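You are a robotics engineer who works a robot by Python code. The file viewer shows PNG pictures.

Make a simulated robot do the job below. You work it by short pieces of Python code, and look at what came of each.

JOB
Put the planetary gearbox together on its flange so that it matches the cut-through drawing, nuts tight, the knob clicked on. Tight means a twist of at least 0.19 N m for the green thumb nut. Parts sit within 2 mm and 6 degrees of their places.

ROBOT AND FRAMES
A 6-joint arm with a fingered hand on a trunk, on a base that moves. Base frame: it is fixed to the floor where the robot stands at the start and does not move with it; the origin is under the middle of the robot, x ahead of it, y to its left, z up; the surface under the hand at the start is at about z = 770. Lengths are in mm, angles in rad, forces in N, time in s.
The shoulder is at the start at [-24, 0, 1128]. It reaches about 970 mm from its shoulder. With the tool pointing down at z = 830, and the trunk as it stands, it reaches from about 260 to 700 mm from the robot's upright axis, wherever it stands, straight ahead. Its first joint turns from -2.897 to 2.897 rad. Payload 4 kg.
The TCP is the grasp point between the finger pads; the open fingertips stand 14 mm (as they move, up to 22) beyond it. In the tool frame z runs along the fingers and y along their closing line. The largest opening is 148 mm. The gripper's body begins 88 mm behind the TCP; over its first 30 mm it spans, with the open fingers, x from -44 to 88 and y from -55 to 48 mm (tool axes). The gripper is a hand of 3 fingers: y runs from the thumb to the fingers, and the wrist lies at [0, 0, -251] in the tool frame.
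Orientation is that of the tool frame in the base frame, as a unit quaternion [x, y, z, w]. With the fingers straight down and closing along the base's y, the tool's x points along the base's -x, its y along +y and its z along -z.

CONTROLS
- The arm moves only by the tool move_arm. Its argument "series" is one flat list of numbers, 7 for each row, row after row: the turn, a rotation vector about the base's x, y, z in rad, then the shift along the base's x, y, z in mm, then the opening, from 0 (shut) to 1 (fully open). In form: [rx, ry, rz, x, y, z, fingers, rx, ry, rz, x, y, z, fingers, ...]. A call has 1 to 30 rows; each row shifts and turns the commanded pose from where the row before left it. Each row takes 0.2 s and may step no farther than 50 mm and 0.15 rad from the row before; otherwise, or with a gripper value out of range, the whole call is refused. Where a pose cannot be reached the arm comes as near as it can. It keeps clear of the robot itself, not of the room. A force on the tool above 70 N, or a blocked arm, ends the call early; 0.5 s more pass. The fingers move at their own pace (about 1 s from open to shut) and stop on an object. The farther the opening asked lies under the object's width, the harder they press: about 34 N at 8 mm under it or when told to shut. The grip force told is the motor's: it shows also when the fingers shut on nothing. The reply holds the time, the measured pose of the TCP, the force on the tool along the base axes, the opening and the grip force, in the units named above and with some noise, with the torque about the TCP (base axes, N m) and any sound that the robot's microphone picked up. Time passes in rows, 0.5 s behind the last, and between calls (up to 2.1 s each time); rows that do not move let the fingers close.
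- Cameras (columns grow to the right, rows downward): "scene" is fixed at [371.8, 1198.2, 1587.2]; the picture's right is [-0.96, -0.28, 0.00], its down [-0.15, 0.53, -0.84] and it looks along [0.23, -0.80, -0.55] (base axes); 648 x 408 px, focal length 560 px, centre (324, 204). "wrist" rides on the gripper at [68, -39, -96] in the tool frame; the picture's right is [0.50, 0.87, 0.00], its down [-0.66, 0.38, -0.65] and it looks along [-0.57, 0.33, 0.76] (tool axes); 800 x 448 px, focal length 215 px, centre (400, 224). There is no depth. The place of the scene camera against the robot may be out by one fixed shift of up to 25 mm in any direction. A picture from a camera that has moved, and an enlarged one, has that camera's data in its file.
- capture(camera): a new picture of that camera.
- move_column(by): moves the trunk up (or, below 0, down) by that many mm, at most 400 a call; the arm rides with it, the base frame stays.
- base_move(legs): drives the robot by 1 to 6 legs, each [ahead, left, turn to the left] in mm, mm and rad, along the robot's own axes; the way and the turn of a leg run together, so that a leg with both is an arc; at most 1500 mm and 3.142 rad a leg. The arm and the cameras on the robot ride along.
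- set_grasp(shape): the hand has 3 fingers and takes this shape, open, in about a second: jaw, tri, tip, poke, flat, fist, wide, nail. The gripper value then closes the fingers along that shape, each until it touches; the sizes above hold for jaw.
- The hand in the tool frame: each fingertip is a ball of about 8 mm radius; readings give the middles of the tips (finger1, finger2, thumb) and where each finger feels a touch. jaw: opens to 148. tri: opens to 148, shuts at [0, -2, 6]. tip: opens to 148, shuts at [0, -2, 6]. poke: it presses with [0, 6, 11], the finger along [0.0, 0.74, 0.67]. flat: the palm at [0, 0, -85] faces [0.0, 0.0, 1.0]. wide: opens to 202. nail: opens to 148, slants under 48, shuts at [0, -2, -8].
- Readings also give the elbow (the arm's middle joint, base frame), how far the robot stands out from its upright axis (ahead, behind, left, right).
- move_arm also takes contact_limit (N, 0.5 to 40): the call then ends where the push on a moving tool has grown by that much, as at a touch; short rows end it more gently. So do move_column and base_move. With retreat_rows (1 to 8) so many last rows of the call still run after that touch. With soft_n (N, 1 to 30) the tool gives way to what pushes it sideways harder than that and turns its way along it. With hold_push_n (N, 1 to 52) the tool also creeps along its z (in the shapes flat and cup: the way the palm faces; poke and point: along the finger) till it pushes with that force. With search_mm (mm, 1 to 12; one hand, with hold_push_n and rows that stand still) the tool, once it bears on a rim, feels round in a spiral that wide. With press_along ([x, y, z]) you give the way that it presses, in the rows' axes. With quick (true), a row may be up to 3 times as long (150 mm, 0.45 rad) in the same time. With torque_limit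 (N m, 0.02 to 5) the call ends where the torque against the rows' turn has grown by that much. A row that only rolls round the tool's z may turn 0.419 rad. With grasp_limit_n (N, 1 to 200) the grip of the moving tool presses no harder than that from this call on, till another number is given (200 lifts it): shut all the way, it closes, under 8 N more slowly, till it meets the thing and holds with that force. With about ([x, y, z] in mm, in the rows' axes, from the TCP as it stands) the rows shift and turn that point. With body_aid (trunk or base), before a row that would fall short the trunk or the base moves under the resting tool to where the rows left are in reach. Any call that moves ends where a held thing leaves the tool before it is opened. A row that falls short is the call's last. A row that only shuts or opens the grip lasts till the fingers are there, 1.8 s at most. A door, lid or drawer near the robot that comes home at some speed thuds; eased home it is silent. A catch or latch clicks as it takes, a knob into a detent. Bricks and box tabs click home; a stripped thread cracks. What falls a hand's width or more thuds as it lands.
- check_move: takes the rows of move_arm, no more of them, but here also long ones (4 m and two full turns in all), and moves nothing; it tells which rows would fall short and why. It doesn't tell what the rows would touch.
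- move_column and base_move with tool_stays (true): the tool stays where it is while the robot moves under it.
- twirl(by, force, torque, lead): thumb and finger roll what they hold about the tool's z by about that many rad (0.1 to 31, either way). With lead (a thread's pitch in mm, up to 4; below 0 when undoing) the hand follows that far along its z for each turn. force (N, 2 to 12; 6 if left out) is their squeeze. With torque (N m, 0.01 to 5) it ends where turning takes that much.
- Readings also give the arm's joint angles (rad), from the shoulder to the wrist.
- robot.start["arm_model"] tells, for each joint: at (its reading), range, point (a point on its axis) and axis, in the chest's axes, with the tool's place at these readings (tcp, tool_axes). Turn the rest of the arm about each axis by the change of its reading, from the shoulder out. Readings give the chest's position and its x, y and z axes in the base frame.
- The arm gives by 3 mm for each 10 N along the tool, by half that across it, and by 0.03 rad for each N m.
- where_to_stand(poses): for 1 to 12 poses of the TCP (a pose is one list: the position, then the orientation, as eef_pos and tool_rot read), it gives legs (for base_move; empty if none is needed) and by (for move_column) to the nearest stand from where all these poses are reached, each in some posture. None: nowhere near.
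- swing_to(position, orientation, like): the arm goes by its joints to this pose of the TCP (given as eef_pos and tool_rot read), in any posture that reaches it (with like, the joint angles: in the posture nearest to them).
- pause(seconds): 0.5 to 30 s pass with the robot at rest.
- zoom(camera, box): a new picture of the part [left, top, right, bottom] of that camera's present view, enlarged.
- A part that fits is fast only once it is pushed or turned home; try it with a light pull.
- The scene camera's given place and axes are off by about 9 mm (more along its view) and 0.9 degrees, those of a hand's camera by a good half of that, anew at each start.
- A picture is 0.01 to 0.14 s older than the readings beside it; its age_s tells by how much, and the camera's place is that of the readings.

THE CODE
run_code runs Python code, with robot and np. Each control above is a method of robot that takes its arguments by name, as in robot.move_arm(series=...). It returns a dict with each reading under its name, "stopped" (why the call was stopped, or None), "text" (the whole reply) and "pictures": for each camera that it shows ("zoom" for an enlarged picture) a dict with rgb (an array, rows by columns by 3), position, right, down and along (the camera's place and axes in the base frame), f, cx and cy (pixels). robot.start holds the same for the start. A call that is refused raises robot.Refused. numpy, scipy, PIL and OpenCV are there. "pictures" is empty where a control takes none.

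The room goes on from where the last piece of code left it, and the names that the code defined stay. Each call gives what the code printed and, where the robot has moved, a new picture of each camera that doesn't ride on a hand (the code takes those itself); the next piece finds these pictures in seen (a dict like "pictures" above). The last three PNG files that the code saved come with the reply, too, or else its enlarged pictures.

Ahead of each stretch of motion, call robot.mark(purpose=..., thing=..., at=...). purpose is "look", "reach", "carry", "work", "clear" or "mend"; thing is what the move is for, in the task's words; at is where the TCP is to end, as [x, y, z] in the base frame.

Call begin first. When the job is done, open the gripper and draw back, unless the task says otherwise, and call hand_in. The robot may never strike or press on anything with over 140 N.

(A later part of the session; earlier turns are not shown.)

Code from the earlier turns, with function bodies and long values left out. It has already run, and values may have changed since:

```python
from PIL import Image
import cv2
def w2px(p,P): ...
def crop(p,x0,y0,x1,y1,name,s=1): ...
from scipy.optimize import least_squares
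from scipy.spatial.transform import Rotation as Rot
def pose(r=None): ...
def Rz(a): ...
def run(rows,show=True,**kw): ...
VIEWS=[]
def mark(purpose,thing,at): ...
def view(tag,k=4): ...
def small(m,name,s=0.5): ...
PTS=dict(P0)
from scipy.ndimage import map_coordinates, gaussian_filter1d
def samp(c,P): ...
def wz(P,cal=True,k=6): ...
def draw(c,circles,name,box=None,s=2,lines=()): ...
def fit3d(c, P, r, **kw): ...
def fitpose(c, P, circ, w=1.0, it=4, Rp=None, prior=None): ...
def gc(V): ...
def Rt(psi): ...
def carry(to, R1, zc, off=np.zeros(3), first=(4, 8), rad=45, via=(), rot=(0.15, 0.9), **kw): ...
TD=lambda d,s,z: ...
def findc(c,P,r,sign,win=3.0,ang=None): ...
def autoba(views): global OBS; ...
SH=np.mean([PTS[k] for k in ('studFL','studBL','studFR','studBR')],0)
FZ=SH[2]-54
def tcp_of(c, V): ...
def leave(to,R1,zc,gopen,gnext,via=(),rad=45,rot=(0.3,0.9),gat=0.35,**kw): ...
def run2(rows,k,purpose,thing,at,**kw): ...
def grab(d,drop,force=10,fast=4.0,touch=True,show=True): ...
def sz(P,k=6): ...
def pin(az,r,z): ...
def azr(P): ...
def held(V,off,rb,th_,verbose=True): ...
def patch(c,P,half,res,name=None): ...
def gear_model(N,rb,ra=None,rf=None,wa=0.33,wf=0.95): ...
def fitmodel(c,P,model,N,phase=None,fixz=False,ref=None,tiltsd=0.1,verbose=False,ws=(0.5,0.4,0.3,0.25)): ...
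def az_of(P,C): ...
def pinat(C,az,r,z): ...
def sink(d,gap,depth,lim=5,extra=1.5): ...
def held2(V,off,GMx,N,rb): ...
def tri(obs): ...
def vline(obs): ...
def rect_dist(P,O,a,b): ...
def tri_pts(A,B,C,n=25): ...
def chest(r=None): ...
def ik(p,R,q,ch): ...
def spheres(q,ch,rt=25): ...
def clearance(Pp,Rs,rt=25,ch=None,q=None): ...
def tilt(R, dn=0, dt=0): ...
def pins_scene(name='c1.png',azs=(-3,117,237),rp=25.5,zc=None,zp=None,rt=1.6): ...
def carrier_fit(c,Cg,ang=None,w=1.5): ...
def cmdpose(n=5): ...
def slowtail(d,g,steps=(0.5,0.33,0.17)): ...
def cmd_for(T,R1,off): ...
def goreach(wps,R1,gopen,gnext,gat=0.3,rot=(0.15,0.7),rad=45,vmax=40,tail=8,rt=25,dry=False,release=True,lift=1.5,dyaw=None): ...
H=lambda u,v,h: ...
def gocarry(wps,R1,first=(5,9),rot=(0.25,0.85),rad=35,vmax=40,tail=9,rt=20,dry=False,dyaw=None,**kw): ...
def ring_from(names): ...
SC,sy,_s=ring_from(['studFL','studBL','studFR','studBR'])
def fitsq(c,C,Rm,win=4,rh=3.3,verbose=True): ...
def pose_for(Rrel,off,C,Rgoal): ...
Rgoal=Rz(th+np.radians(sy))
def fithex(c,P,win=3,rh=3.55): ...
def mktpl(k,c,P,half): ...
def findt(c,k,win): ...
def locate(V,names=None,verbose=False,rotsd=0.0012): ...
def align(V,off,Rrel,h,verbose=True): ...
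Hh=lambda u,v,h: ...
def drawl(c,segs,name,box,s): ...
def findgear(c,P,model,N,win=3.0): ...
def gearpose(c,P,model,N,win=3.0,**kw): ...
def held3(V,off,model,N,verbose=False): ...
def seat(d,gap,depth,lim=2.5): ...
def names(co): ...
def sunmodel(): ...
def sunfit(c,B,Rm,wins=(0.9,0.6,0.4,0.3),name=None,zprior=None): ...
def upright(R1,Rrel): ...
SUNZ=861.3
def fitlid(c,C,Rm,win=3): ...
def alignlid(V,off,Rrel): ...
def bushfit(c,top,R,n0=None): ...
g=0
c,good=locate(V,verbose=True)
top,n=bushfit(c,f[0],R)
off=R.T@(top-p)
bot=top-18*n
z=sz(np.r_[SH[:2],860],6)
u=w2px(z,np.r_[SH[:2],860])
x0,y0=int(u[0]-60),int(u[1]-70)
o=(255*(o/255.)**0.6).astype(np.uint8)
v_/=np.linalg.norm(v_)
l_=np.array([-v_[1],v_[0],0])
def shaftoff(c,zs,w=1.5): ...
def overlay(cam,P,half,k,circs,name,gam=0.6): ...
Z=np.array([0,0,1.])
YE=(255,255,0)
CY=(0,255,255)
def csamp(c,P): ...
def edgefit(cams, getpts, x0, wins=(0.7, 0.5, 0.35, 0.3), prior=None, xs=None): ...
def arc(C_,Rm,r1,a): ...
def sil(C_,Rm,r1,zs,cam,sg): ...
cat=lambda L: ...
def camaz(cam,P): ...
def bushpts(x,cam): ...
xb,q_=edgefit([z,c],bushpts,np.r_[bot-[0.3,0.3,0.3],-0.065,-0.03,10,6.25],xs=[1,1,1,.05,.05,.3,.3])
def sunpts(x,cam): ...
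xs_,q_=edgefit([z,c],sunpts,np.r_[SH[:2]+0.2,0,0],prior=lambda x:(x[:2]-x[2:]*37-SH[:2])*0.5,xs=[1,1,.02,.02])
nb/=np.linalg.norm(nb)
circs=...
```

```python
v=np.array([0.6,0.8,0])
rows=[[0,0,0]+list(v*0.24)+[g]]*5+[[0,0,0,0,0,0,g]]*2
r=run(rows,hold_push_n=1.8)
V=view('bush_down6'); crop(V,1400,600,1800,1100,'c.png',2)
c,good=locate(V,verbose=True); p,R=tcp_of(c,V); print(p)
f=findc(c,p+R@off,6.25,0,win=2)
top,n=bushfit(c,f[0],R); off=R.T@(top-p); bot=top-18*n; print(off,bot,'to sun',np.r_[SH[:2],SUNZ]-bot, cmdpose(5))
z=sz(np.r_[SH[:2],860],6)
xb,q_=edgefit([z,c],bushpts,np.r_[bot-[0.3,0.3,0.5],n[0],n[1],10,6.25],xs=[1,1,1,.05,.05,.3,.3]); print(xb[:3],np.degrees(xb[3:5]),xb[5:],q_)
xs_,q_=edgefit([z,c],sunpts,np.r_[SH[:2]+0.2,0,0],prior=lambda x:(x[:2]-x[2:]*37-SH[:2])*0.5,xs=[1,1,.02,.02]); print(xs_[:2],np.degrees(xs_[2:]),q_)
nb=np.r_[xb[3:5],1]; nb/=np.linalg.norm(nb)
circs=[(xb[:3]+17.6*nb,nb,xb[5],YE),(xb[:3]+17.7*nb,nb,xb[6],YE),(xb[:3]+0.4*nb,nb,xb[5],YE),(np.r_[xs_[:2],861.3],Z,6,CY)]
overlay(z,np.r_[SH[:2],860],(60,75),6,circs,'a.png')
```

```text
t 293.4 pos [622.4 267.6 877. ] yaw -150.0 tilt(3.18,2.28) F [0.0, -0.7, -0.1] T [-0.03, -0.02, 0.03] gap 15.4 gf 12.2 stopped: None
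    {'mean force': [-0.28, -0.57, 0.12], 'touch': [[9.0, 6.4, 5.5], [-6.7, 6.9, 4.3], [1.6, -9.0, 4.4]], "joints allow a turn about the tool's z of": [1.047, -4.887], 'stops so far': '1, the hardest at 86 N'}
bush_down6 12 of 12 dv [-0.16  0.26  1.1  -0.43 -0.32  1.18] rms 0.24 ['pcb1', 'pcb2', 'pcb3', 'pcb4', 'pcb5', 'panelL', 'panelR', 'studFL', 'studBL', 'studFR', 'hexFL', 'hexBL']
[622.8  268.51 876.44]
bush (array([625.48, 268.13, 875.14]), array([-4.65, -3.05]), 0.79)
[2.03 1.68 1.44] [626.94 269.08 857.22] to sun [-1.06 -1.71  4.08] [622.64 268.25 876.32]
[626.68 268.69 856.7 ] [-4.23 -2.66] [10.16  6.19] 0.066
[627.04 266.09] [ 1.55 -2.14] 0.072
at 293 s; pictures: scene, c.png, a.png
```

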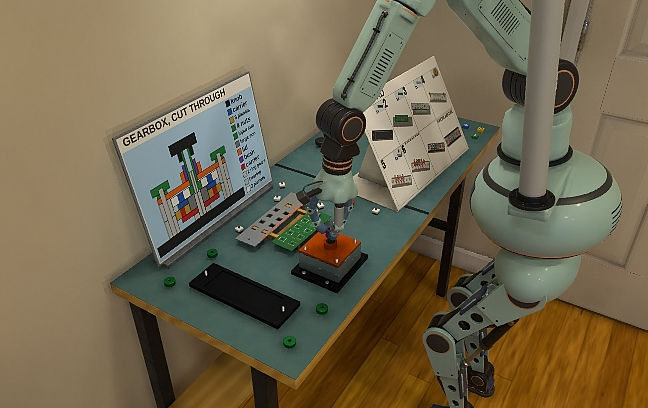

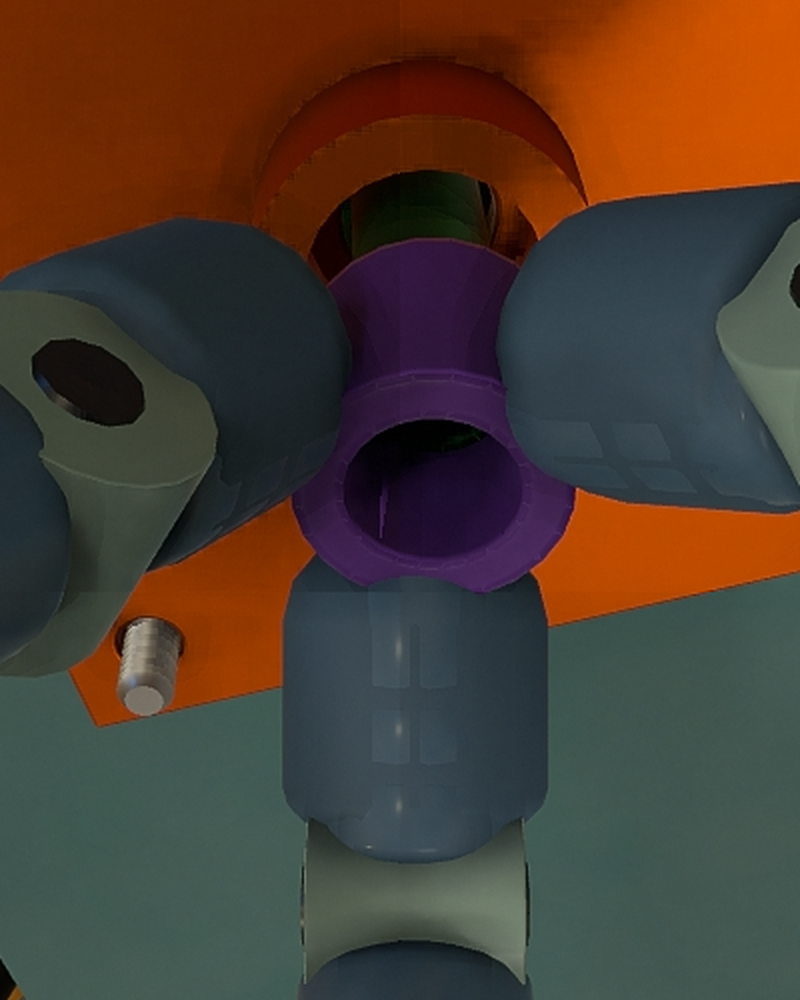

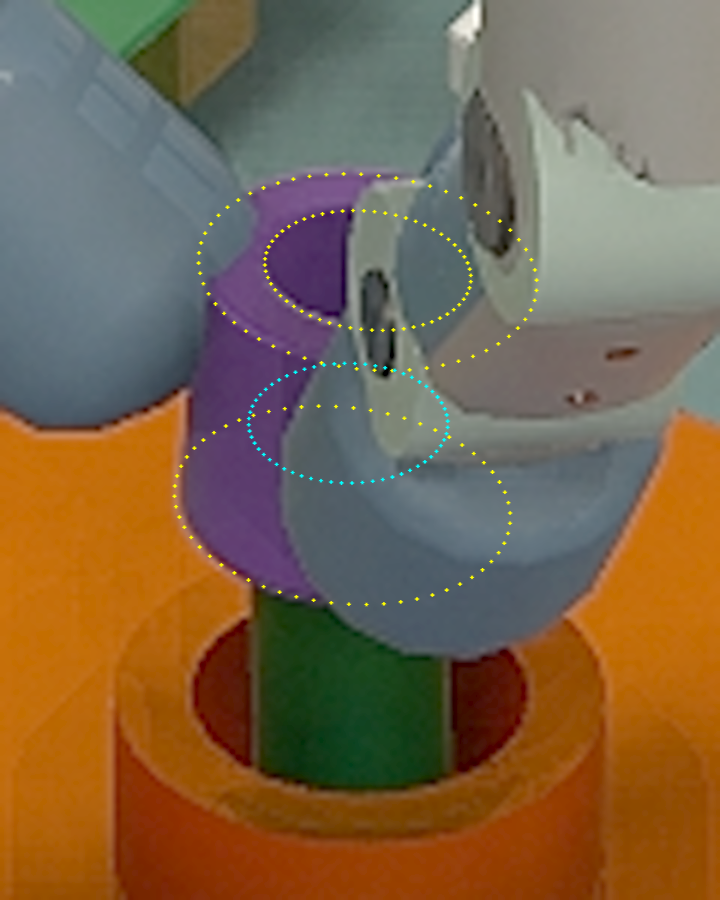

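```python
rv=np.cross(nb,[0,0,1]); about=xb[:3]-p
d=np.array([625.9,267.3])-xb[:2]; print(d,np.degrees(rv))
rows=[list(rv/3)+[d[0]/3,d[1]/3,-1.5,g]]*3+[[0,0,0,0,0,-3.2,g]]*3+[[0,0,0,0,0,-2.0,g]]*3
print(np.array(rows)[:,5].sum())
r=run(rows,about=[float(x) for x in about],contact_limit=4.0)
V=view('bush_down7'); crop(V,1400,600,1800,1100,'c.png',2)
c,good=locate(V,verbose=True); p,R=tcp_of(c,V); print(p)
z=sz(np.r_[SH[:2],850],6); overlay(z,np.r_[SH[:2],850],(70,75),6,[(np.r_[625.94,267.04,841.8],Z,15,CY)],'a.png')
```

```text
[-0.78 -1.39] [-2.65  4.22  0.  ]
-20.1
t 295.7 pos [622.8 266.5 856.4] yaw -149.9 tilt(-0.77,-0.21) F [-0.1, -0.1, 0.1] T [-0.05, 0.0, 0.0] gap 16.3 gf 12.0 stopped: None
    {'touch': [[9.8, 5.3, 5.7], [-6.5, 8.0, 4.5], [1.1, -7.3, 5.1]], "joints allow a turn about the tool's z of": [1.047, -4.887], 'stops so far': '1, the hardest at 86 N'}
bush_down7 11 of 11 dv [-0.41  0.15  1.06  0.23  0.    0.49] rms 0.32 ['pcb1', 'pcb2', 'pcb3', 'pcb4', 'pcb5', 'pcb7', 'studFL', 'studBL', 'studFR', 'hexFL', 'hexBL']
[623.9  267.26 856.62]
at 296 s; pictures: scene, c.png, a.png
```

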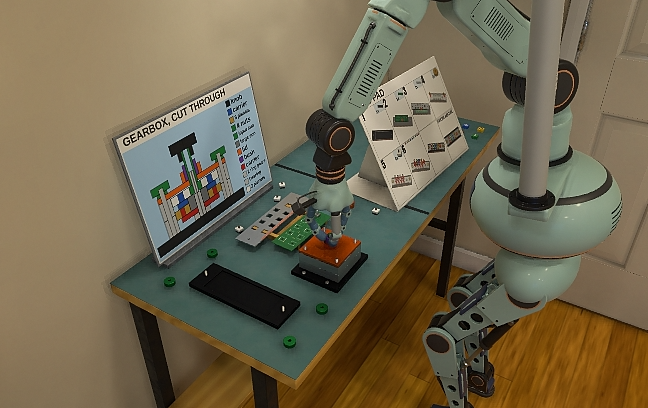

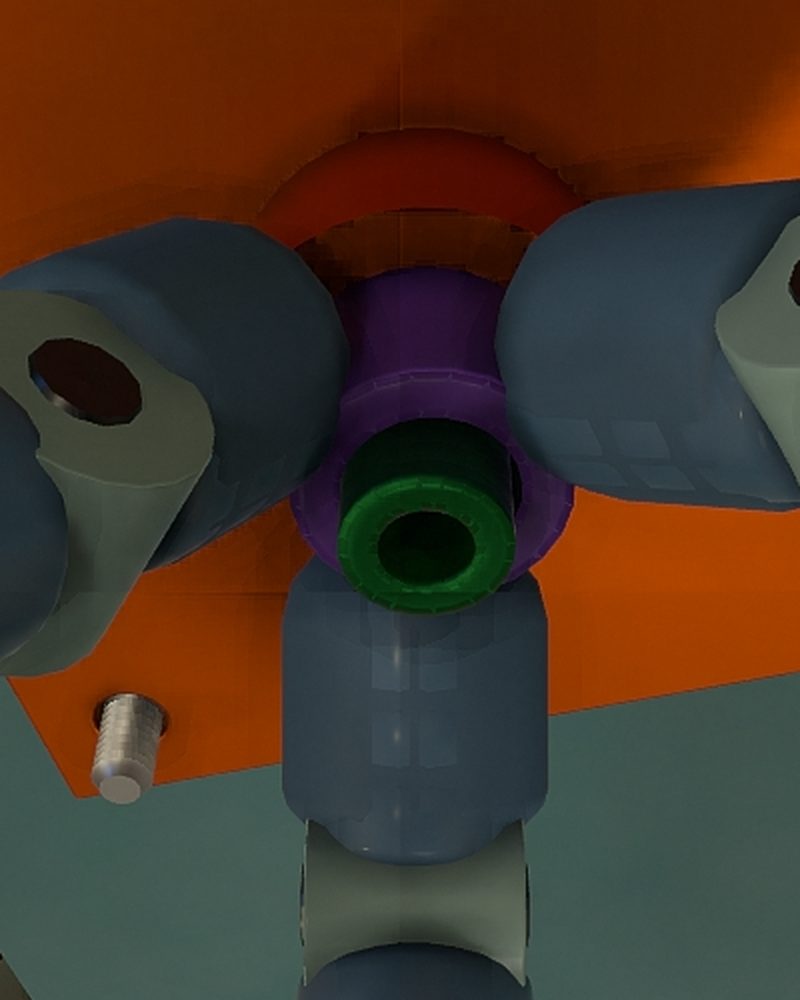

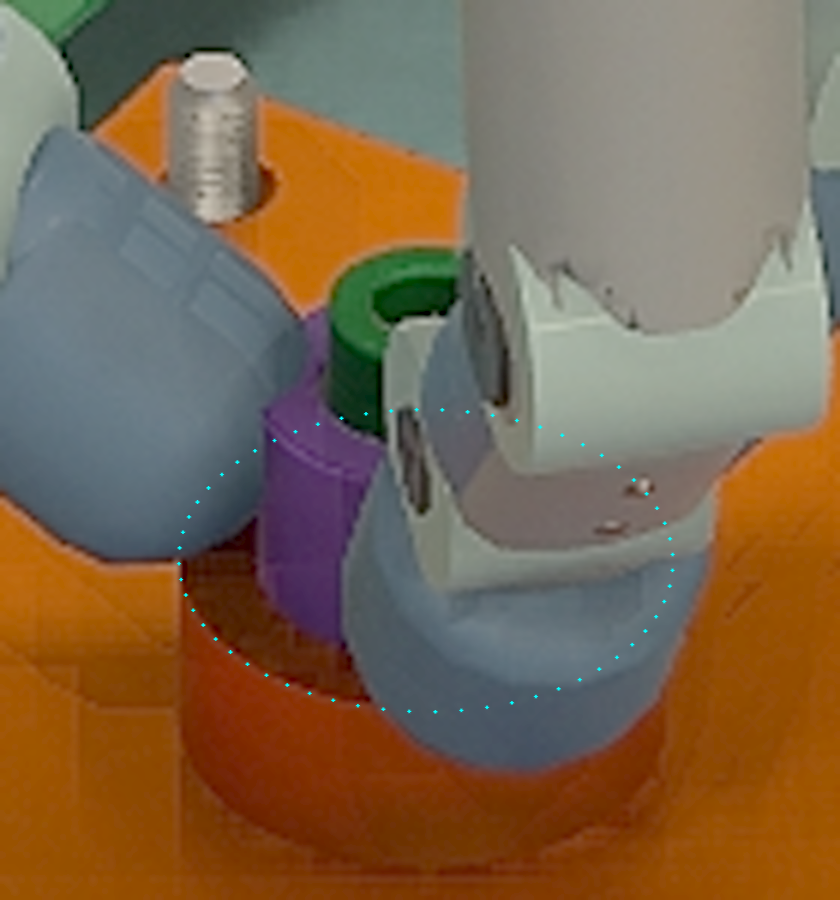

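```python
mark('clear','bush',pose()[0])
r=run([[0,0,0,0,0,0,38/148]])
V=view('bush_rel'); small(V,'a.png',0.5); crop(V,1400,600,1800,1100,'c.png',2)
c,good=locate(V,verbose=True); p,R=tcp_of(c,V); print(p)
z=sz(np.r_[SH[:2],850],6); overlay(z,np.r_[SH[:2],850],(70,75),6,[(np.r_[625.94,267.04,841.6],Z,15,CY),(np.r_[625.94,267.2,847.1],Z,10,YE)],'b.png')
```

```text
t 297.0 pos [622.8 266.5 856.4] yaw -149.9 tilt(-0.77,-0.21) F [-0.8, -0.5, -0.5] T [0.0, -0.01, 0.0] gap 39.4 gf 0.2 stopped: None
    {'mean force': [0.12, 0.1, 0.04], "joints allow a turn about the tool's z of": [1.047, -4.887], 'stops so far': '1, the hardest at 86 N'}
bush_rel 10 of 10 dv [-0.5   0.14  1.14  0.3   0.04  0.55] rms 0.33 ['pcb1', 'pcb2', 'pcb3', 'pcb4', 'studFL', 'studBL', 'studFR', 'studBR', 'hexFL', 'hexBL']
[623.86 267.19 856.6 ]
at 297 s; pictures: scene, a.png, c.png, b.png
```

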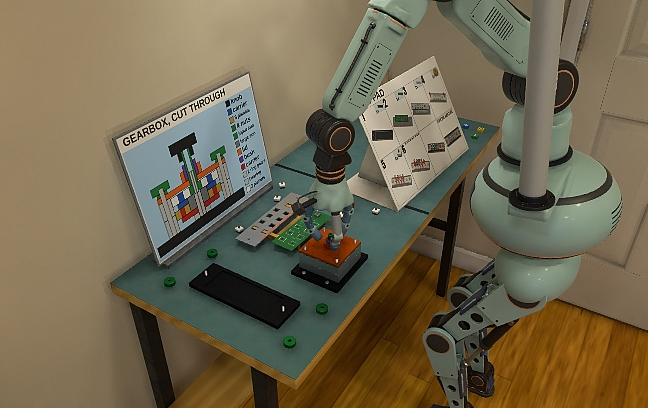

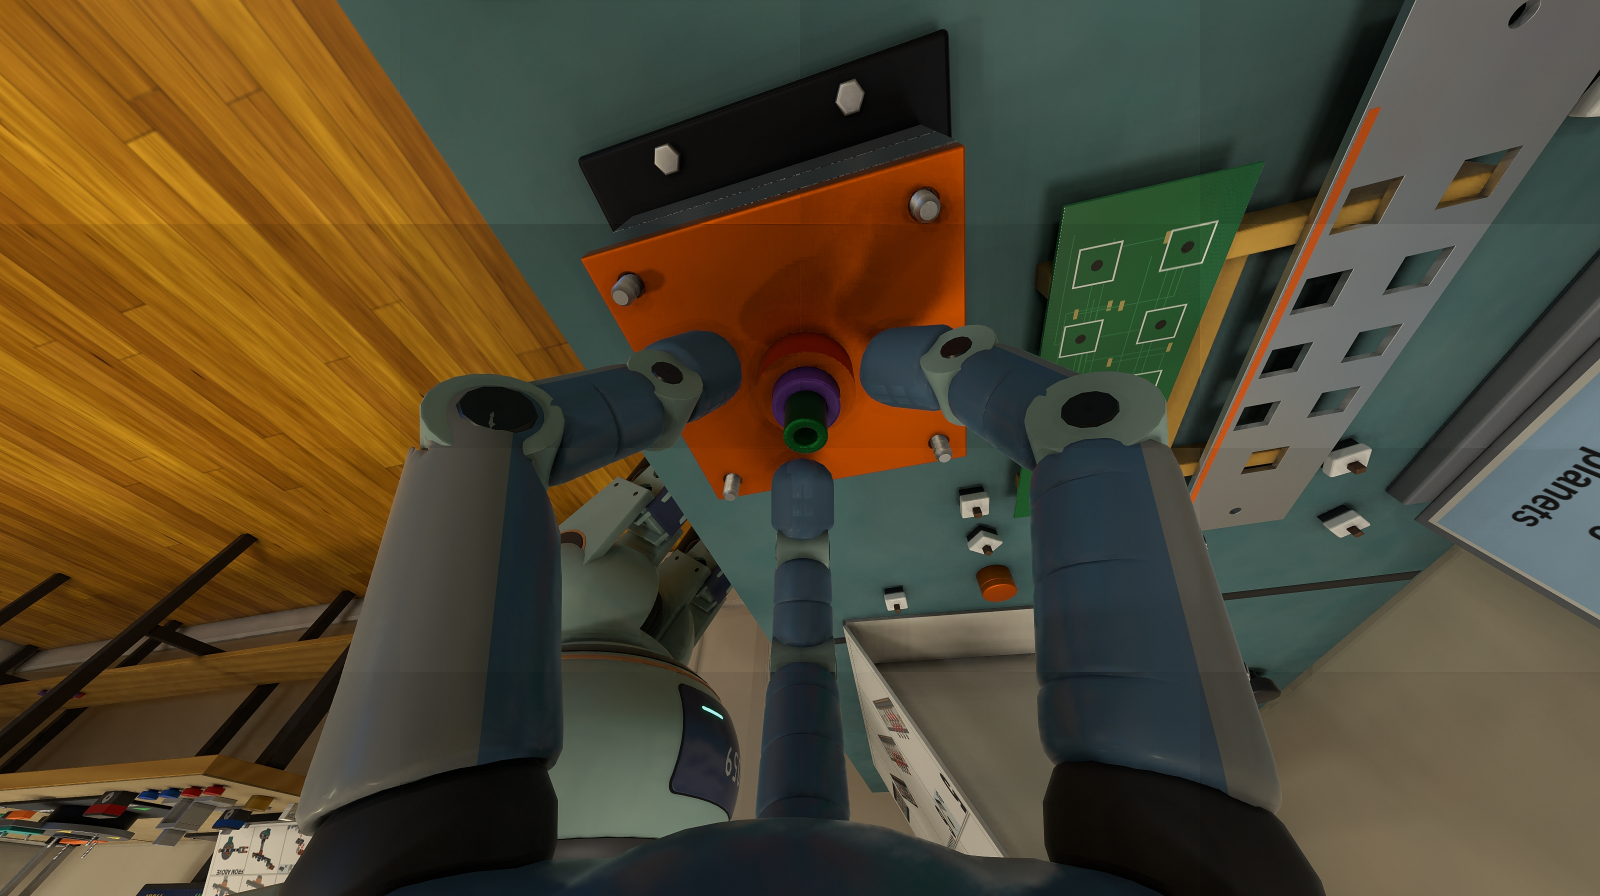

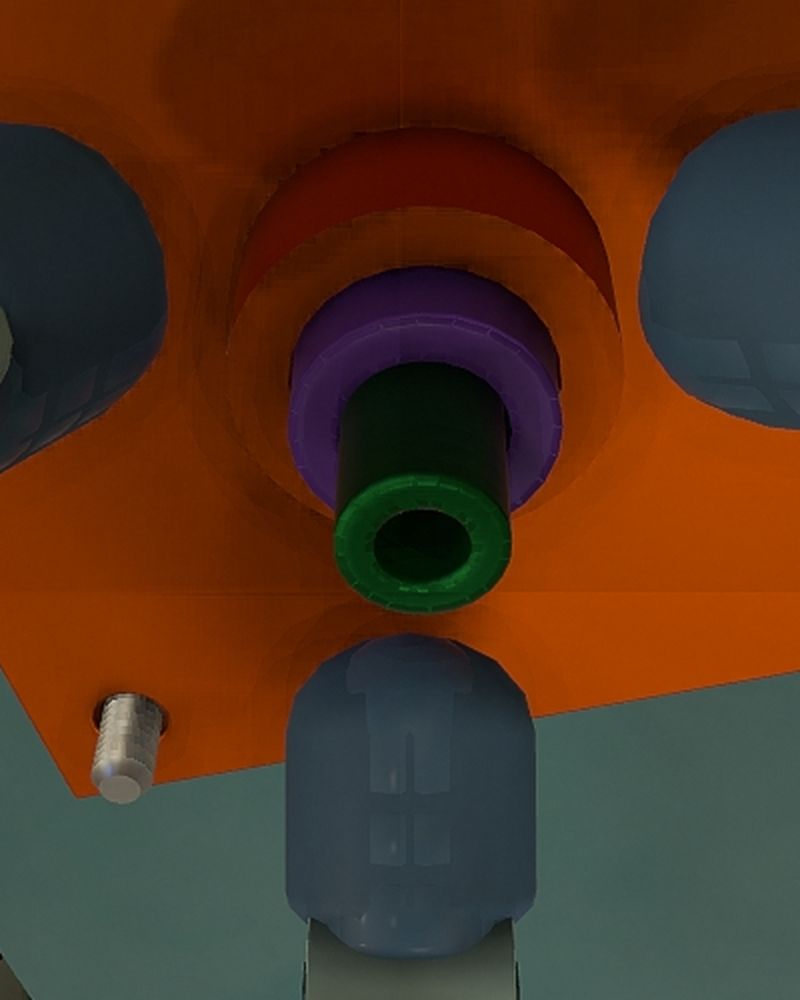

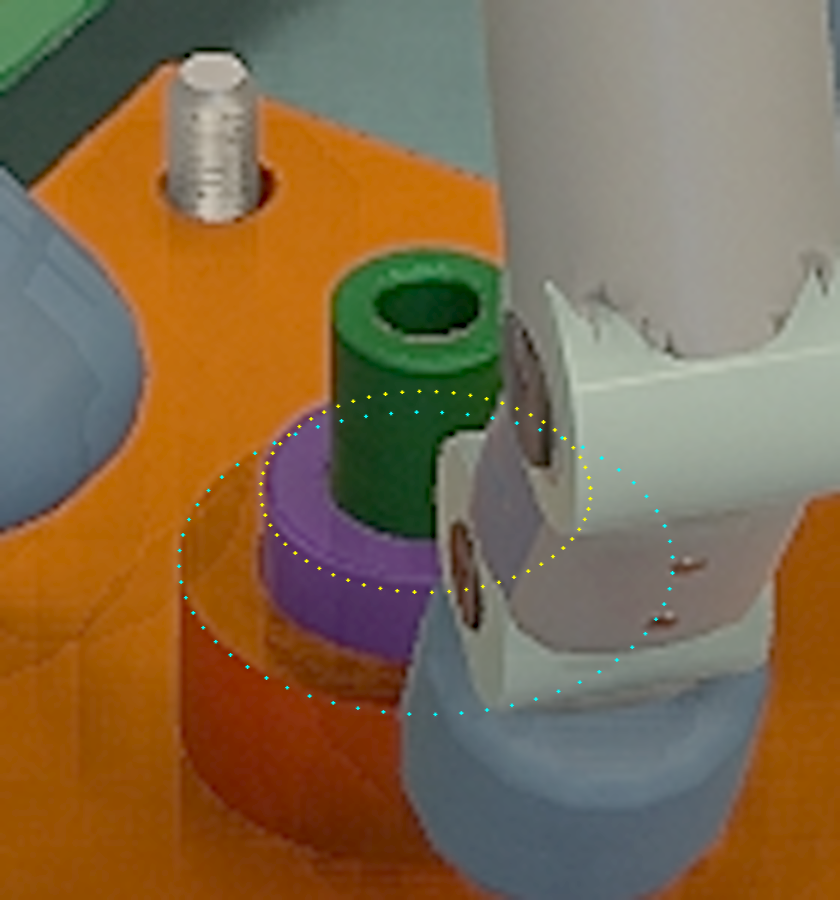

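```python
z=sz(np.r_[SH[:2],825],6)
def line(C_,Rm,a,b,n_,N=30):
    u=np.linspace(0,1,N)[:,None]; a=np.array(a,float); b=np.array(b,float); t=(b-a)/np.linalg.norm(b-a)
    return C_+(a+(b-a)*u)@Rm.T,np.tile(Rm@np.array(n_,float),(N,1)),np.tile(Rm@t,(N,1))
def lidpts(x,cam):
    C_=x[:3]; Rm=Rot.from_rotvec(x[3:6]).as_matrix()@Rgoal; h=50
    if cam is z:
        return cat([line(C_,Rm,[-47,h,-5.6],[47,h,-5.6],[0,1,0]),line(C_,Rm,[-h,-45,-5.6],[-h,47,-5.6],[-1,0,0]),line(C_,Rm,[h,10,-0.4],[h,47,-0.4],[1,0,0]),line(C_,Rm,[-47,-h,-0.4],[-30,-h,-0.4],[0,-1,0],10)])
    return cat([line(C_,Rm,[-47,h,-5.6],[47,h,-5.6],[0,1,0]),line(C_,Rm,[-h,10,-0.4],[-h,47,-0.4],[-1,0,0]),line(C_,Rm,[h,5,-0.4],[h,47,-0.4],[1,0,0]),line(C_,Rm,[-47,-h,-0.4],[-28,-h,-0.4],[0,-1,0],10),line(C_,Rm,[20,-h,-0.4],[47,-h,-0.4],[0,-1,0],10),arc(C_+Rm[:,2]*12,Rm,15,np.arange(0,150,3.))])
xl,q_=edgefit([z,c],lidpts,np.r_[626,267.2,829.8,0.008,0,-0.008],xs=[1,1,1,.02,.02,.02]); Rm=Rot.from_rotvec(xl[3:]).as_matrix()@Rgoal
print(xl[:3],np.degrees(xl[3:]),q_)
for k in ('studFL','studBL','studFR','studBR'):
    rel=Rgoal.T@(PTS[k]-SC); hp=xl[:3]+Rm@np.r_[np.sign(rel[:2])*40,0]; print(k,'hole-stud',np.round(hp[:2]-PTS[k][:2],2),'top z %.2f'%hp[2])
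print(FZ+47)
crop(z,120,180,540,408,'a.png',3)
crop(V,1120,220,2000,640,'b.png',1.6)
```

```text
[626.07 267.07 829.5 ] [ 0.67 -0.47 -0.28] 0.063
studFL hole-stud [ 0.4  -0.19] top z 829.85
studBL hole-stud [ 0.33 -0.57] top z 830.23
studFR hole-stud [ 0.07 -0.01] top z 828.77
studBR hole-stud [-0.05 -0.42] top z 829.15
829.4868737771423
at 297 s; pictures: a.png, b.png
```

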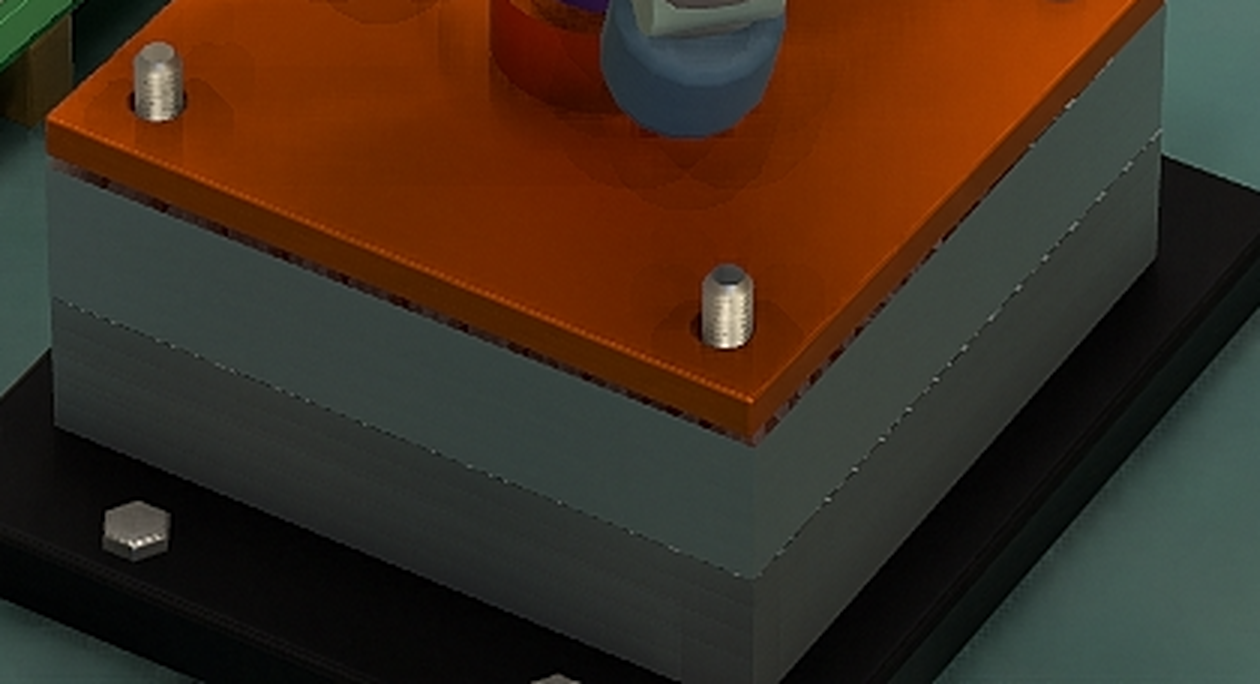

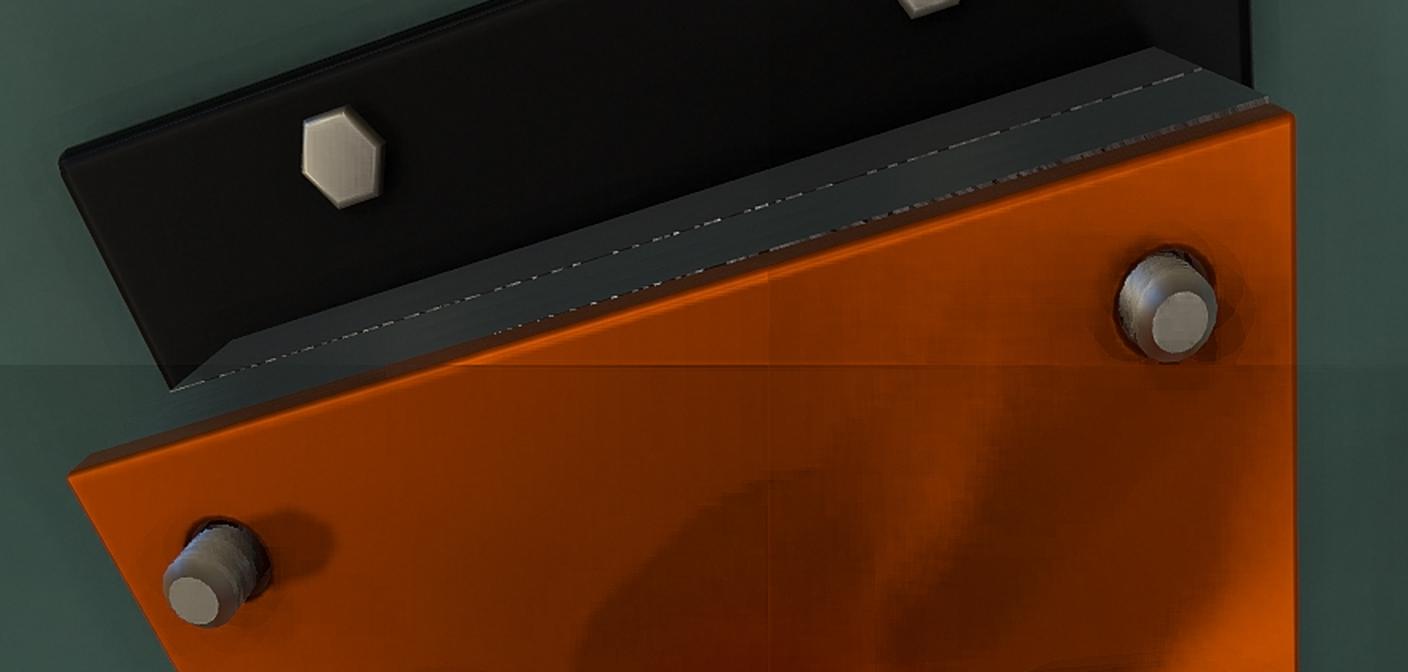

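```python
g=33.5/148; v=np.array([-0.5,0.866,0])
mark('work','lid',[621.5,270.5,845.5])
rows=[[0,0,0,0.9,-0.6,-3.5,g],[0,0,0,0,0,-4.5,g],[0,0,0,0,0,-2.3,g]]+[[0,0,0]+list(v*1.0)+[g]]*2+[[0,0,0]+list(v*0.5+[0,0,-0.08])+[g]]*7
r=run(rows,contact_limit=2.0)
V=view('lid_nudge'); c,good=locate(V,verbose=True); p,R=tcp_of(c,V); print(p)
z=sz(np.r_[SH[:2],825],6)
def lidcheck(x0):
    xl,q_=edgefit([z,c],lidpts,x0,xs=[1,1,1,.02,.02,.02]); Rm=Rot.from_rotvec(xl[3:]).as_matrix()@Rgoal
    print(xl[:3],np.degrees(xl[3:]),q_)
    for k in ('studFL','studBL','studFR','studBR'):
        rel=Rgoal.T@(PTS[k]-SC); hp=xl[:3]+Rm@np.r_[np.sign(rel[:2])*40,0]; print(k,'hole-stud',np.round(hp[:2]-PTS[k][:2],2),'top z %.2f'%hp[2])
    return xl
xl2=lidcheck(np.r_[625.9,267.3,829.3,0.003,0,0])
crop(z,120,180,540,408,'a.png',3)
crop(V,1120,220,2000,1100,'b.png',1.2)
```

```text
t 299.6 pos [621.5 270.9 844. ] yaw -149.9 tilt(-0.77,-0.21) F [0.0, 0.0, 0.3] T [-0.01, -0.01, 0.01] gap 33.9 gf 0.0 stopped: None
    {'touch': [[18.2, 9.6, 10.7], None, None], "joints allow a turn about the tool's z of": [1.047, -4.887], 'stops so far': '1, the hardest at 86 N'}
lid_nudge 11 of 11 dv [-0.61 -0.97 -1.27  0.68  0.25 -0.45] rms 0.29 ['pcb1', 'pcb2', 'pcb3', 'pcb4', 'pcb5', 'studFL', 'studBL', 'studFR', 'studBR', 'hexFL', 'hexBL']
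[622.53 271.21 845.76]
[626.06 267.04 829.5 ] [ 0.63 -0.48 -0.27] 0.063
studFL hole-stud [ 0.39 -0.23] top z 829.80
studBL hole-stud [ 0.32 -0.59] top z 830.22
studFR hole-stud [ 0.07 -0.05] top z 828.78
studBR hole-stud [-0.04 -0.44] top z 829.19
at 300 s; pictures: scene, a.png, b.png
```

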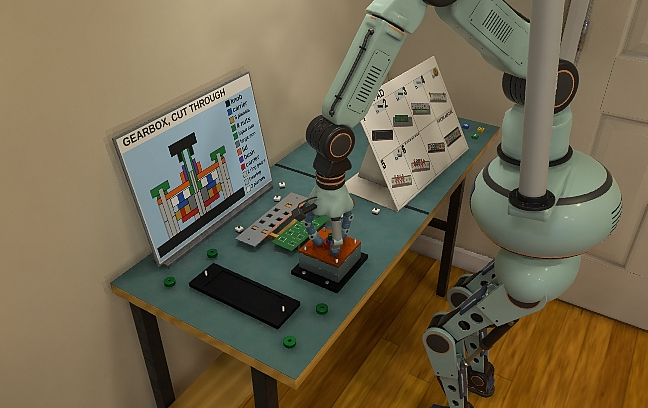

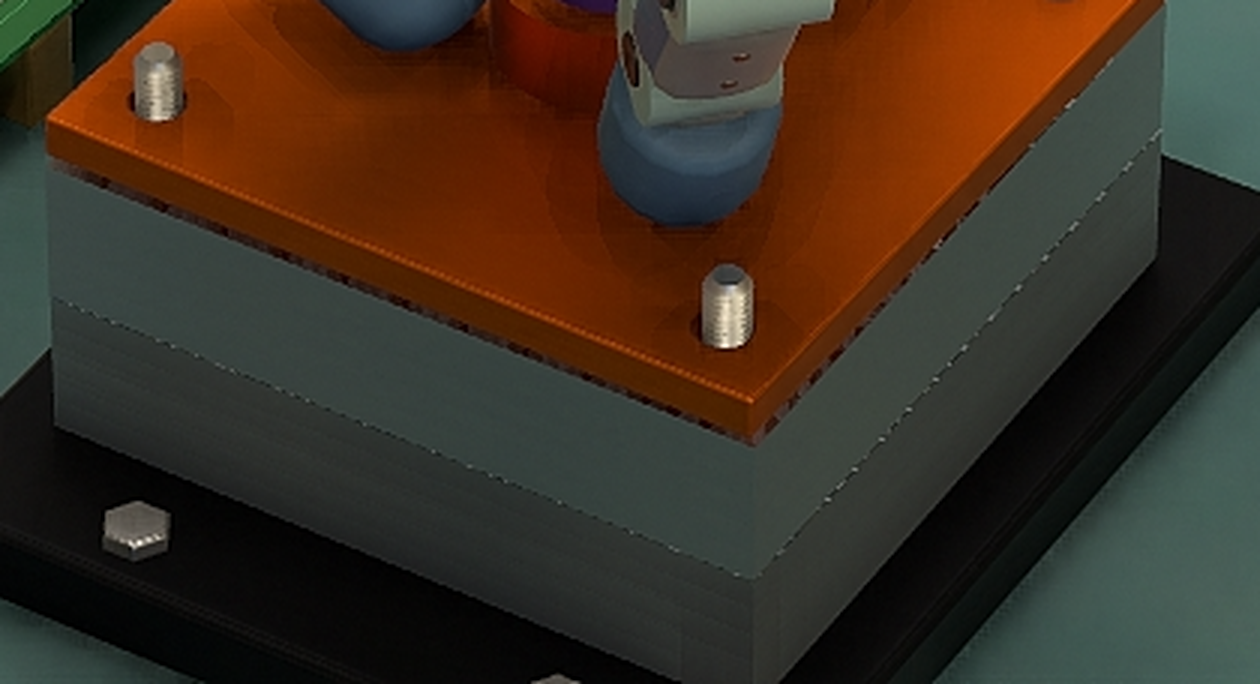

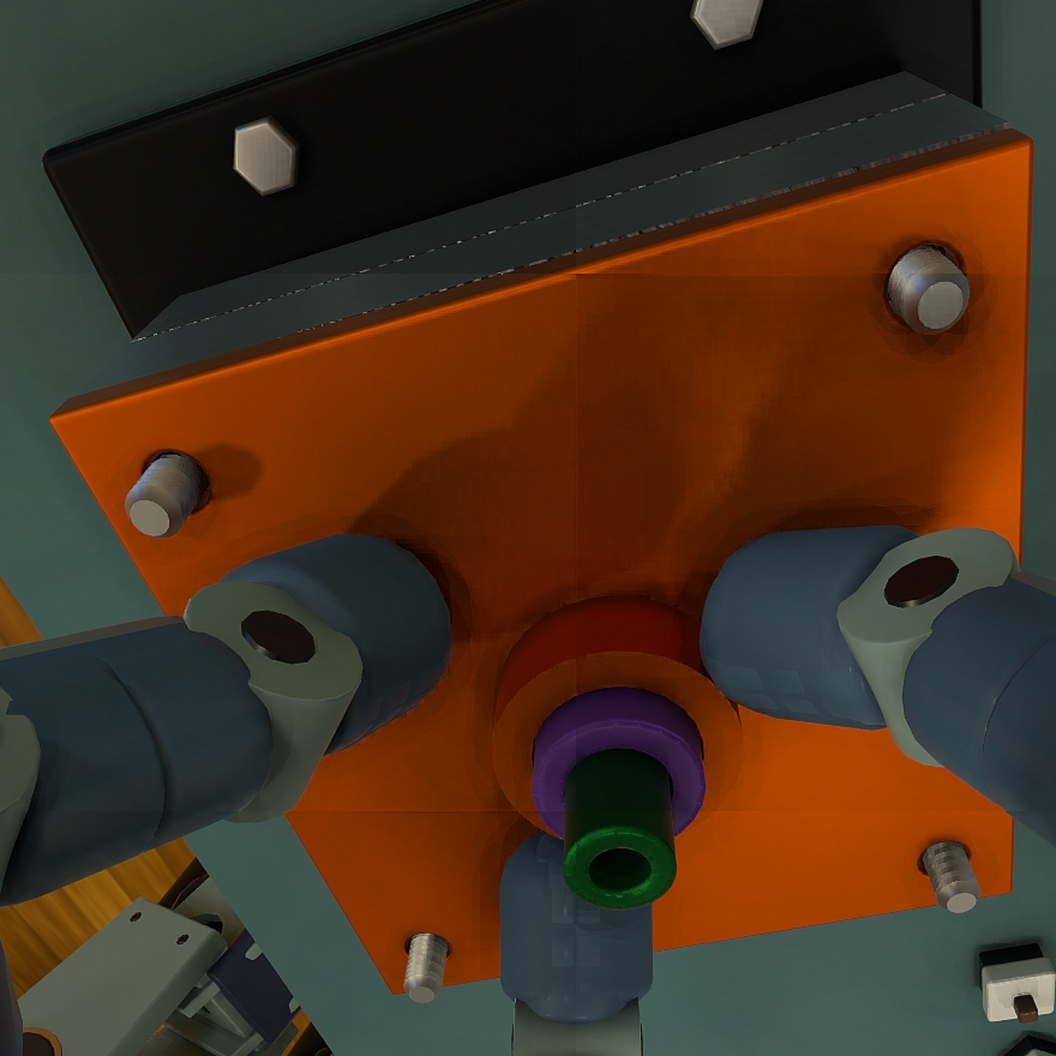

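```python
v=np.array([-0.3,0.954,0])
rows=[[0,0,0]+list(v*0.5+[0,0,0.5])+[g]]+[[0,0,0]+list(v*0.5)+[g]]*5
r=run(rows,contact_limit=2.5)
V=view('lid_nudge2'); c,good=locate(V,verbose=True); p,R=tcp_of(c,V); print(p)
z=sz(np.r_[SH[:2],825],6)
xl2=lidcheck(np.r_[625.9,267.3,829.1,0.003,0,0])
crop(z,120,180,540,408,'a.png',3)
crop(V,1120,220,2000,1100,'b.png',1.2)
```

```text
t 301.1 pos [621.4 274.  845. ] yaw -149.9 tilt(-0.77,-0.21) F [0.0, -1.1, 0.8] T [0.0, 0.03, -0.01] gap 33.6 gf 0.1 stopped: None
    {'touch': [[20.6, 8.4, 13.6], [-15.3, 13.3, 6.3], None], "joints allow a turn about the tool's z of": [1.047, -4.887], 'stops so far': '1, the hardest at 86 N'}
lid_nudge2 12 of 12 dv [-1.11 -0.28  1.05 -0.71 -1.09 -0.41] rms 0.32 ['pcb1', 'pcb2', 'pcb3', 'pcb4', 'pcb5', 'panelR', 'studFL', 'studBL', 'studFR', 'studBR', 'hexFL', 'hexBL']
[621.55 274.71 845.86]
[626.13 267.13 829.51] [ 0.64 -0.35 -0.37] 0.069
studFL hole-stud [ 0.54 -0.09] top z 829.90
studBL hole-stud [ 0.44 -0.58] top z 830.13
studFR hole-stud [0.09 0.12] top z 828.90
studBR hole-stud [-0.06 -0.4 ] top z 829.13
at 301 s; pictures: scene, a.png, b.png
```

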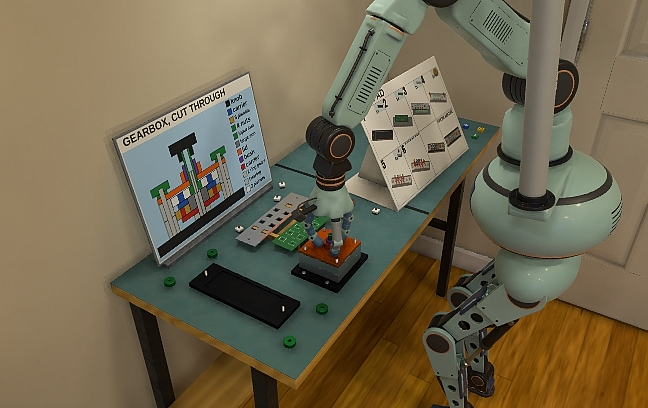

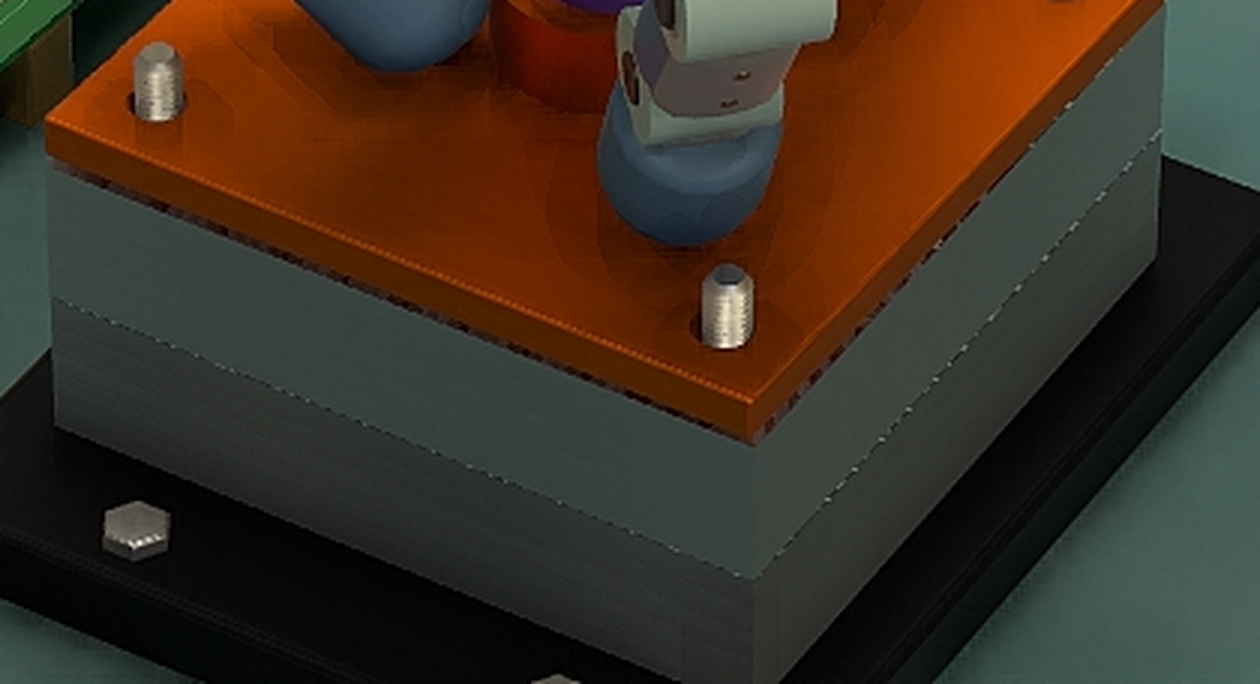

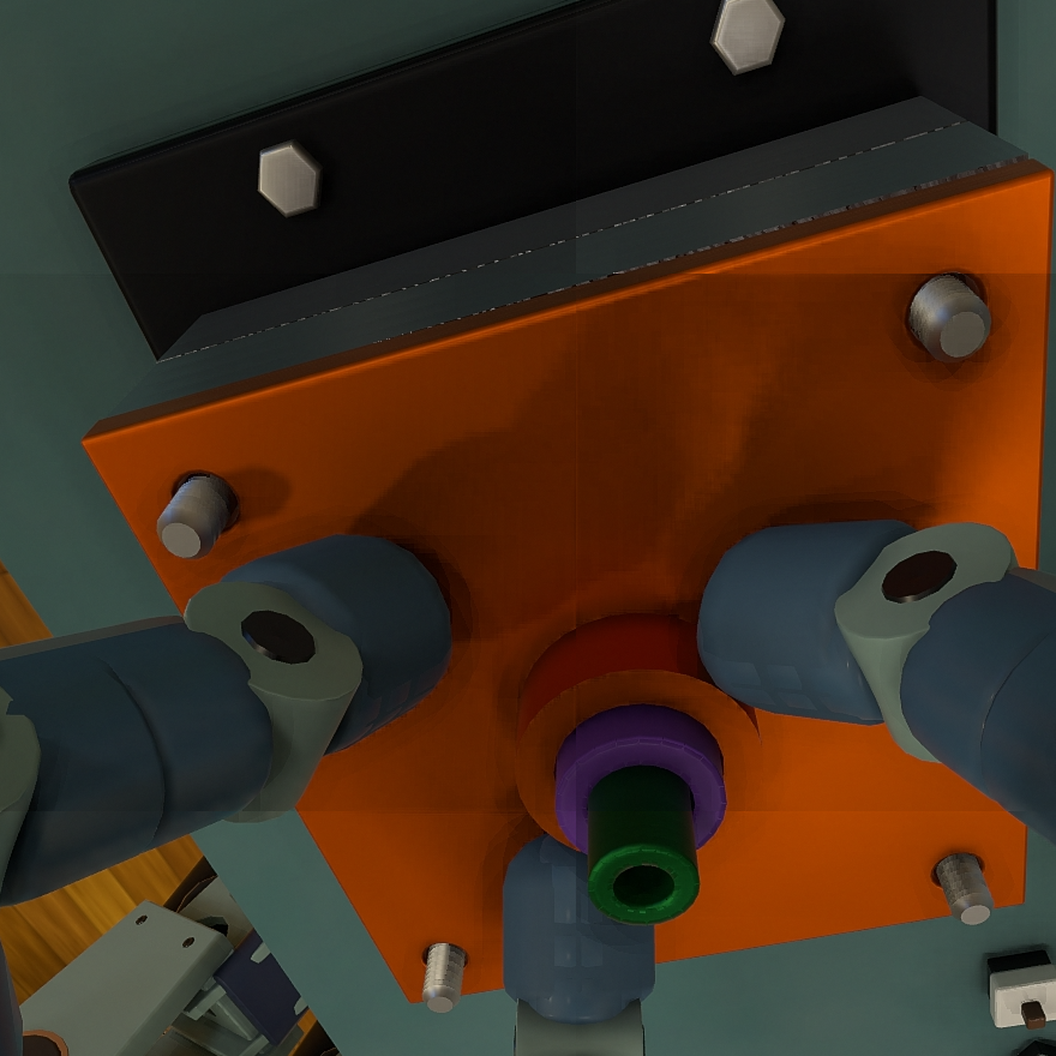

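```python
v=np.array([-0.87,0.5,0])
rows=[[0,0,0]+list(v*0.4+[0,0,0.7])+[g]]+[[0,0,0]+list(v*0.4)+[g]]*5
r=run(rows,contact_limit=3.0)
V=view('lid_nudge3'); c,good=locate(V,verbose=True); p,R=tcp_of(c,V); print(p)
z=sz(np.r_[SH[:2],825],6)
xl2=lidcheck(np.r_[625.9,267.3,829.1,0.003,0,0])
crop(z,120,180,540,408,'a.png',3)
crop(V,1120,220,2200,1100,'b.png',1.1)
```

```text
t 302.5 pos [618.6 276.2 846.6] yaw -149.8 tilt(-0.66,-0.18) F [0.8, -0.5, -0.6] T [-0.02, 0.0, 0.04] gap 33.5 gf 0.1 stopped: None
    {'touch': [[15.6, 12.2, 5.9], [-13.3, 12.6, 6.2], None], "joints allow a turn about the tool's z of": [1.047, -4.887], 'stops so far': '1, the hardest at 86 N'}
lid_nudge3 12 of 12 dv [-0.36  0.89  1.64  0.96 -0.39 -1.03] rms 0.33 ['pcb1', 'pcb2', 'pcb3', 'pcb4', 'pcb5', 'panelR', 'studFL', 'studBL', 'studFR', 'studBR', 'hexFL', 'hexBL']
[620.08 275.07 846.77]
[626.11 267.25 829.39] [ 0.55 -0.7  -0.1 ] 0.097
studFL hole-stud [ 0.29 -0.1 ] top z 829.52
studBL hole-stud [ 0.29 -0.23] top z 830.26
studFR hole-stud [0.2  0.01] top z 828.51
studBR hole-stud [ 0.15 -0.15] top z 829.25
at 303 s; pictures: scene, a.png, b.png
```

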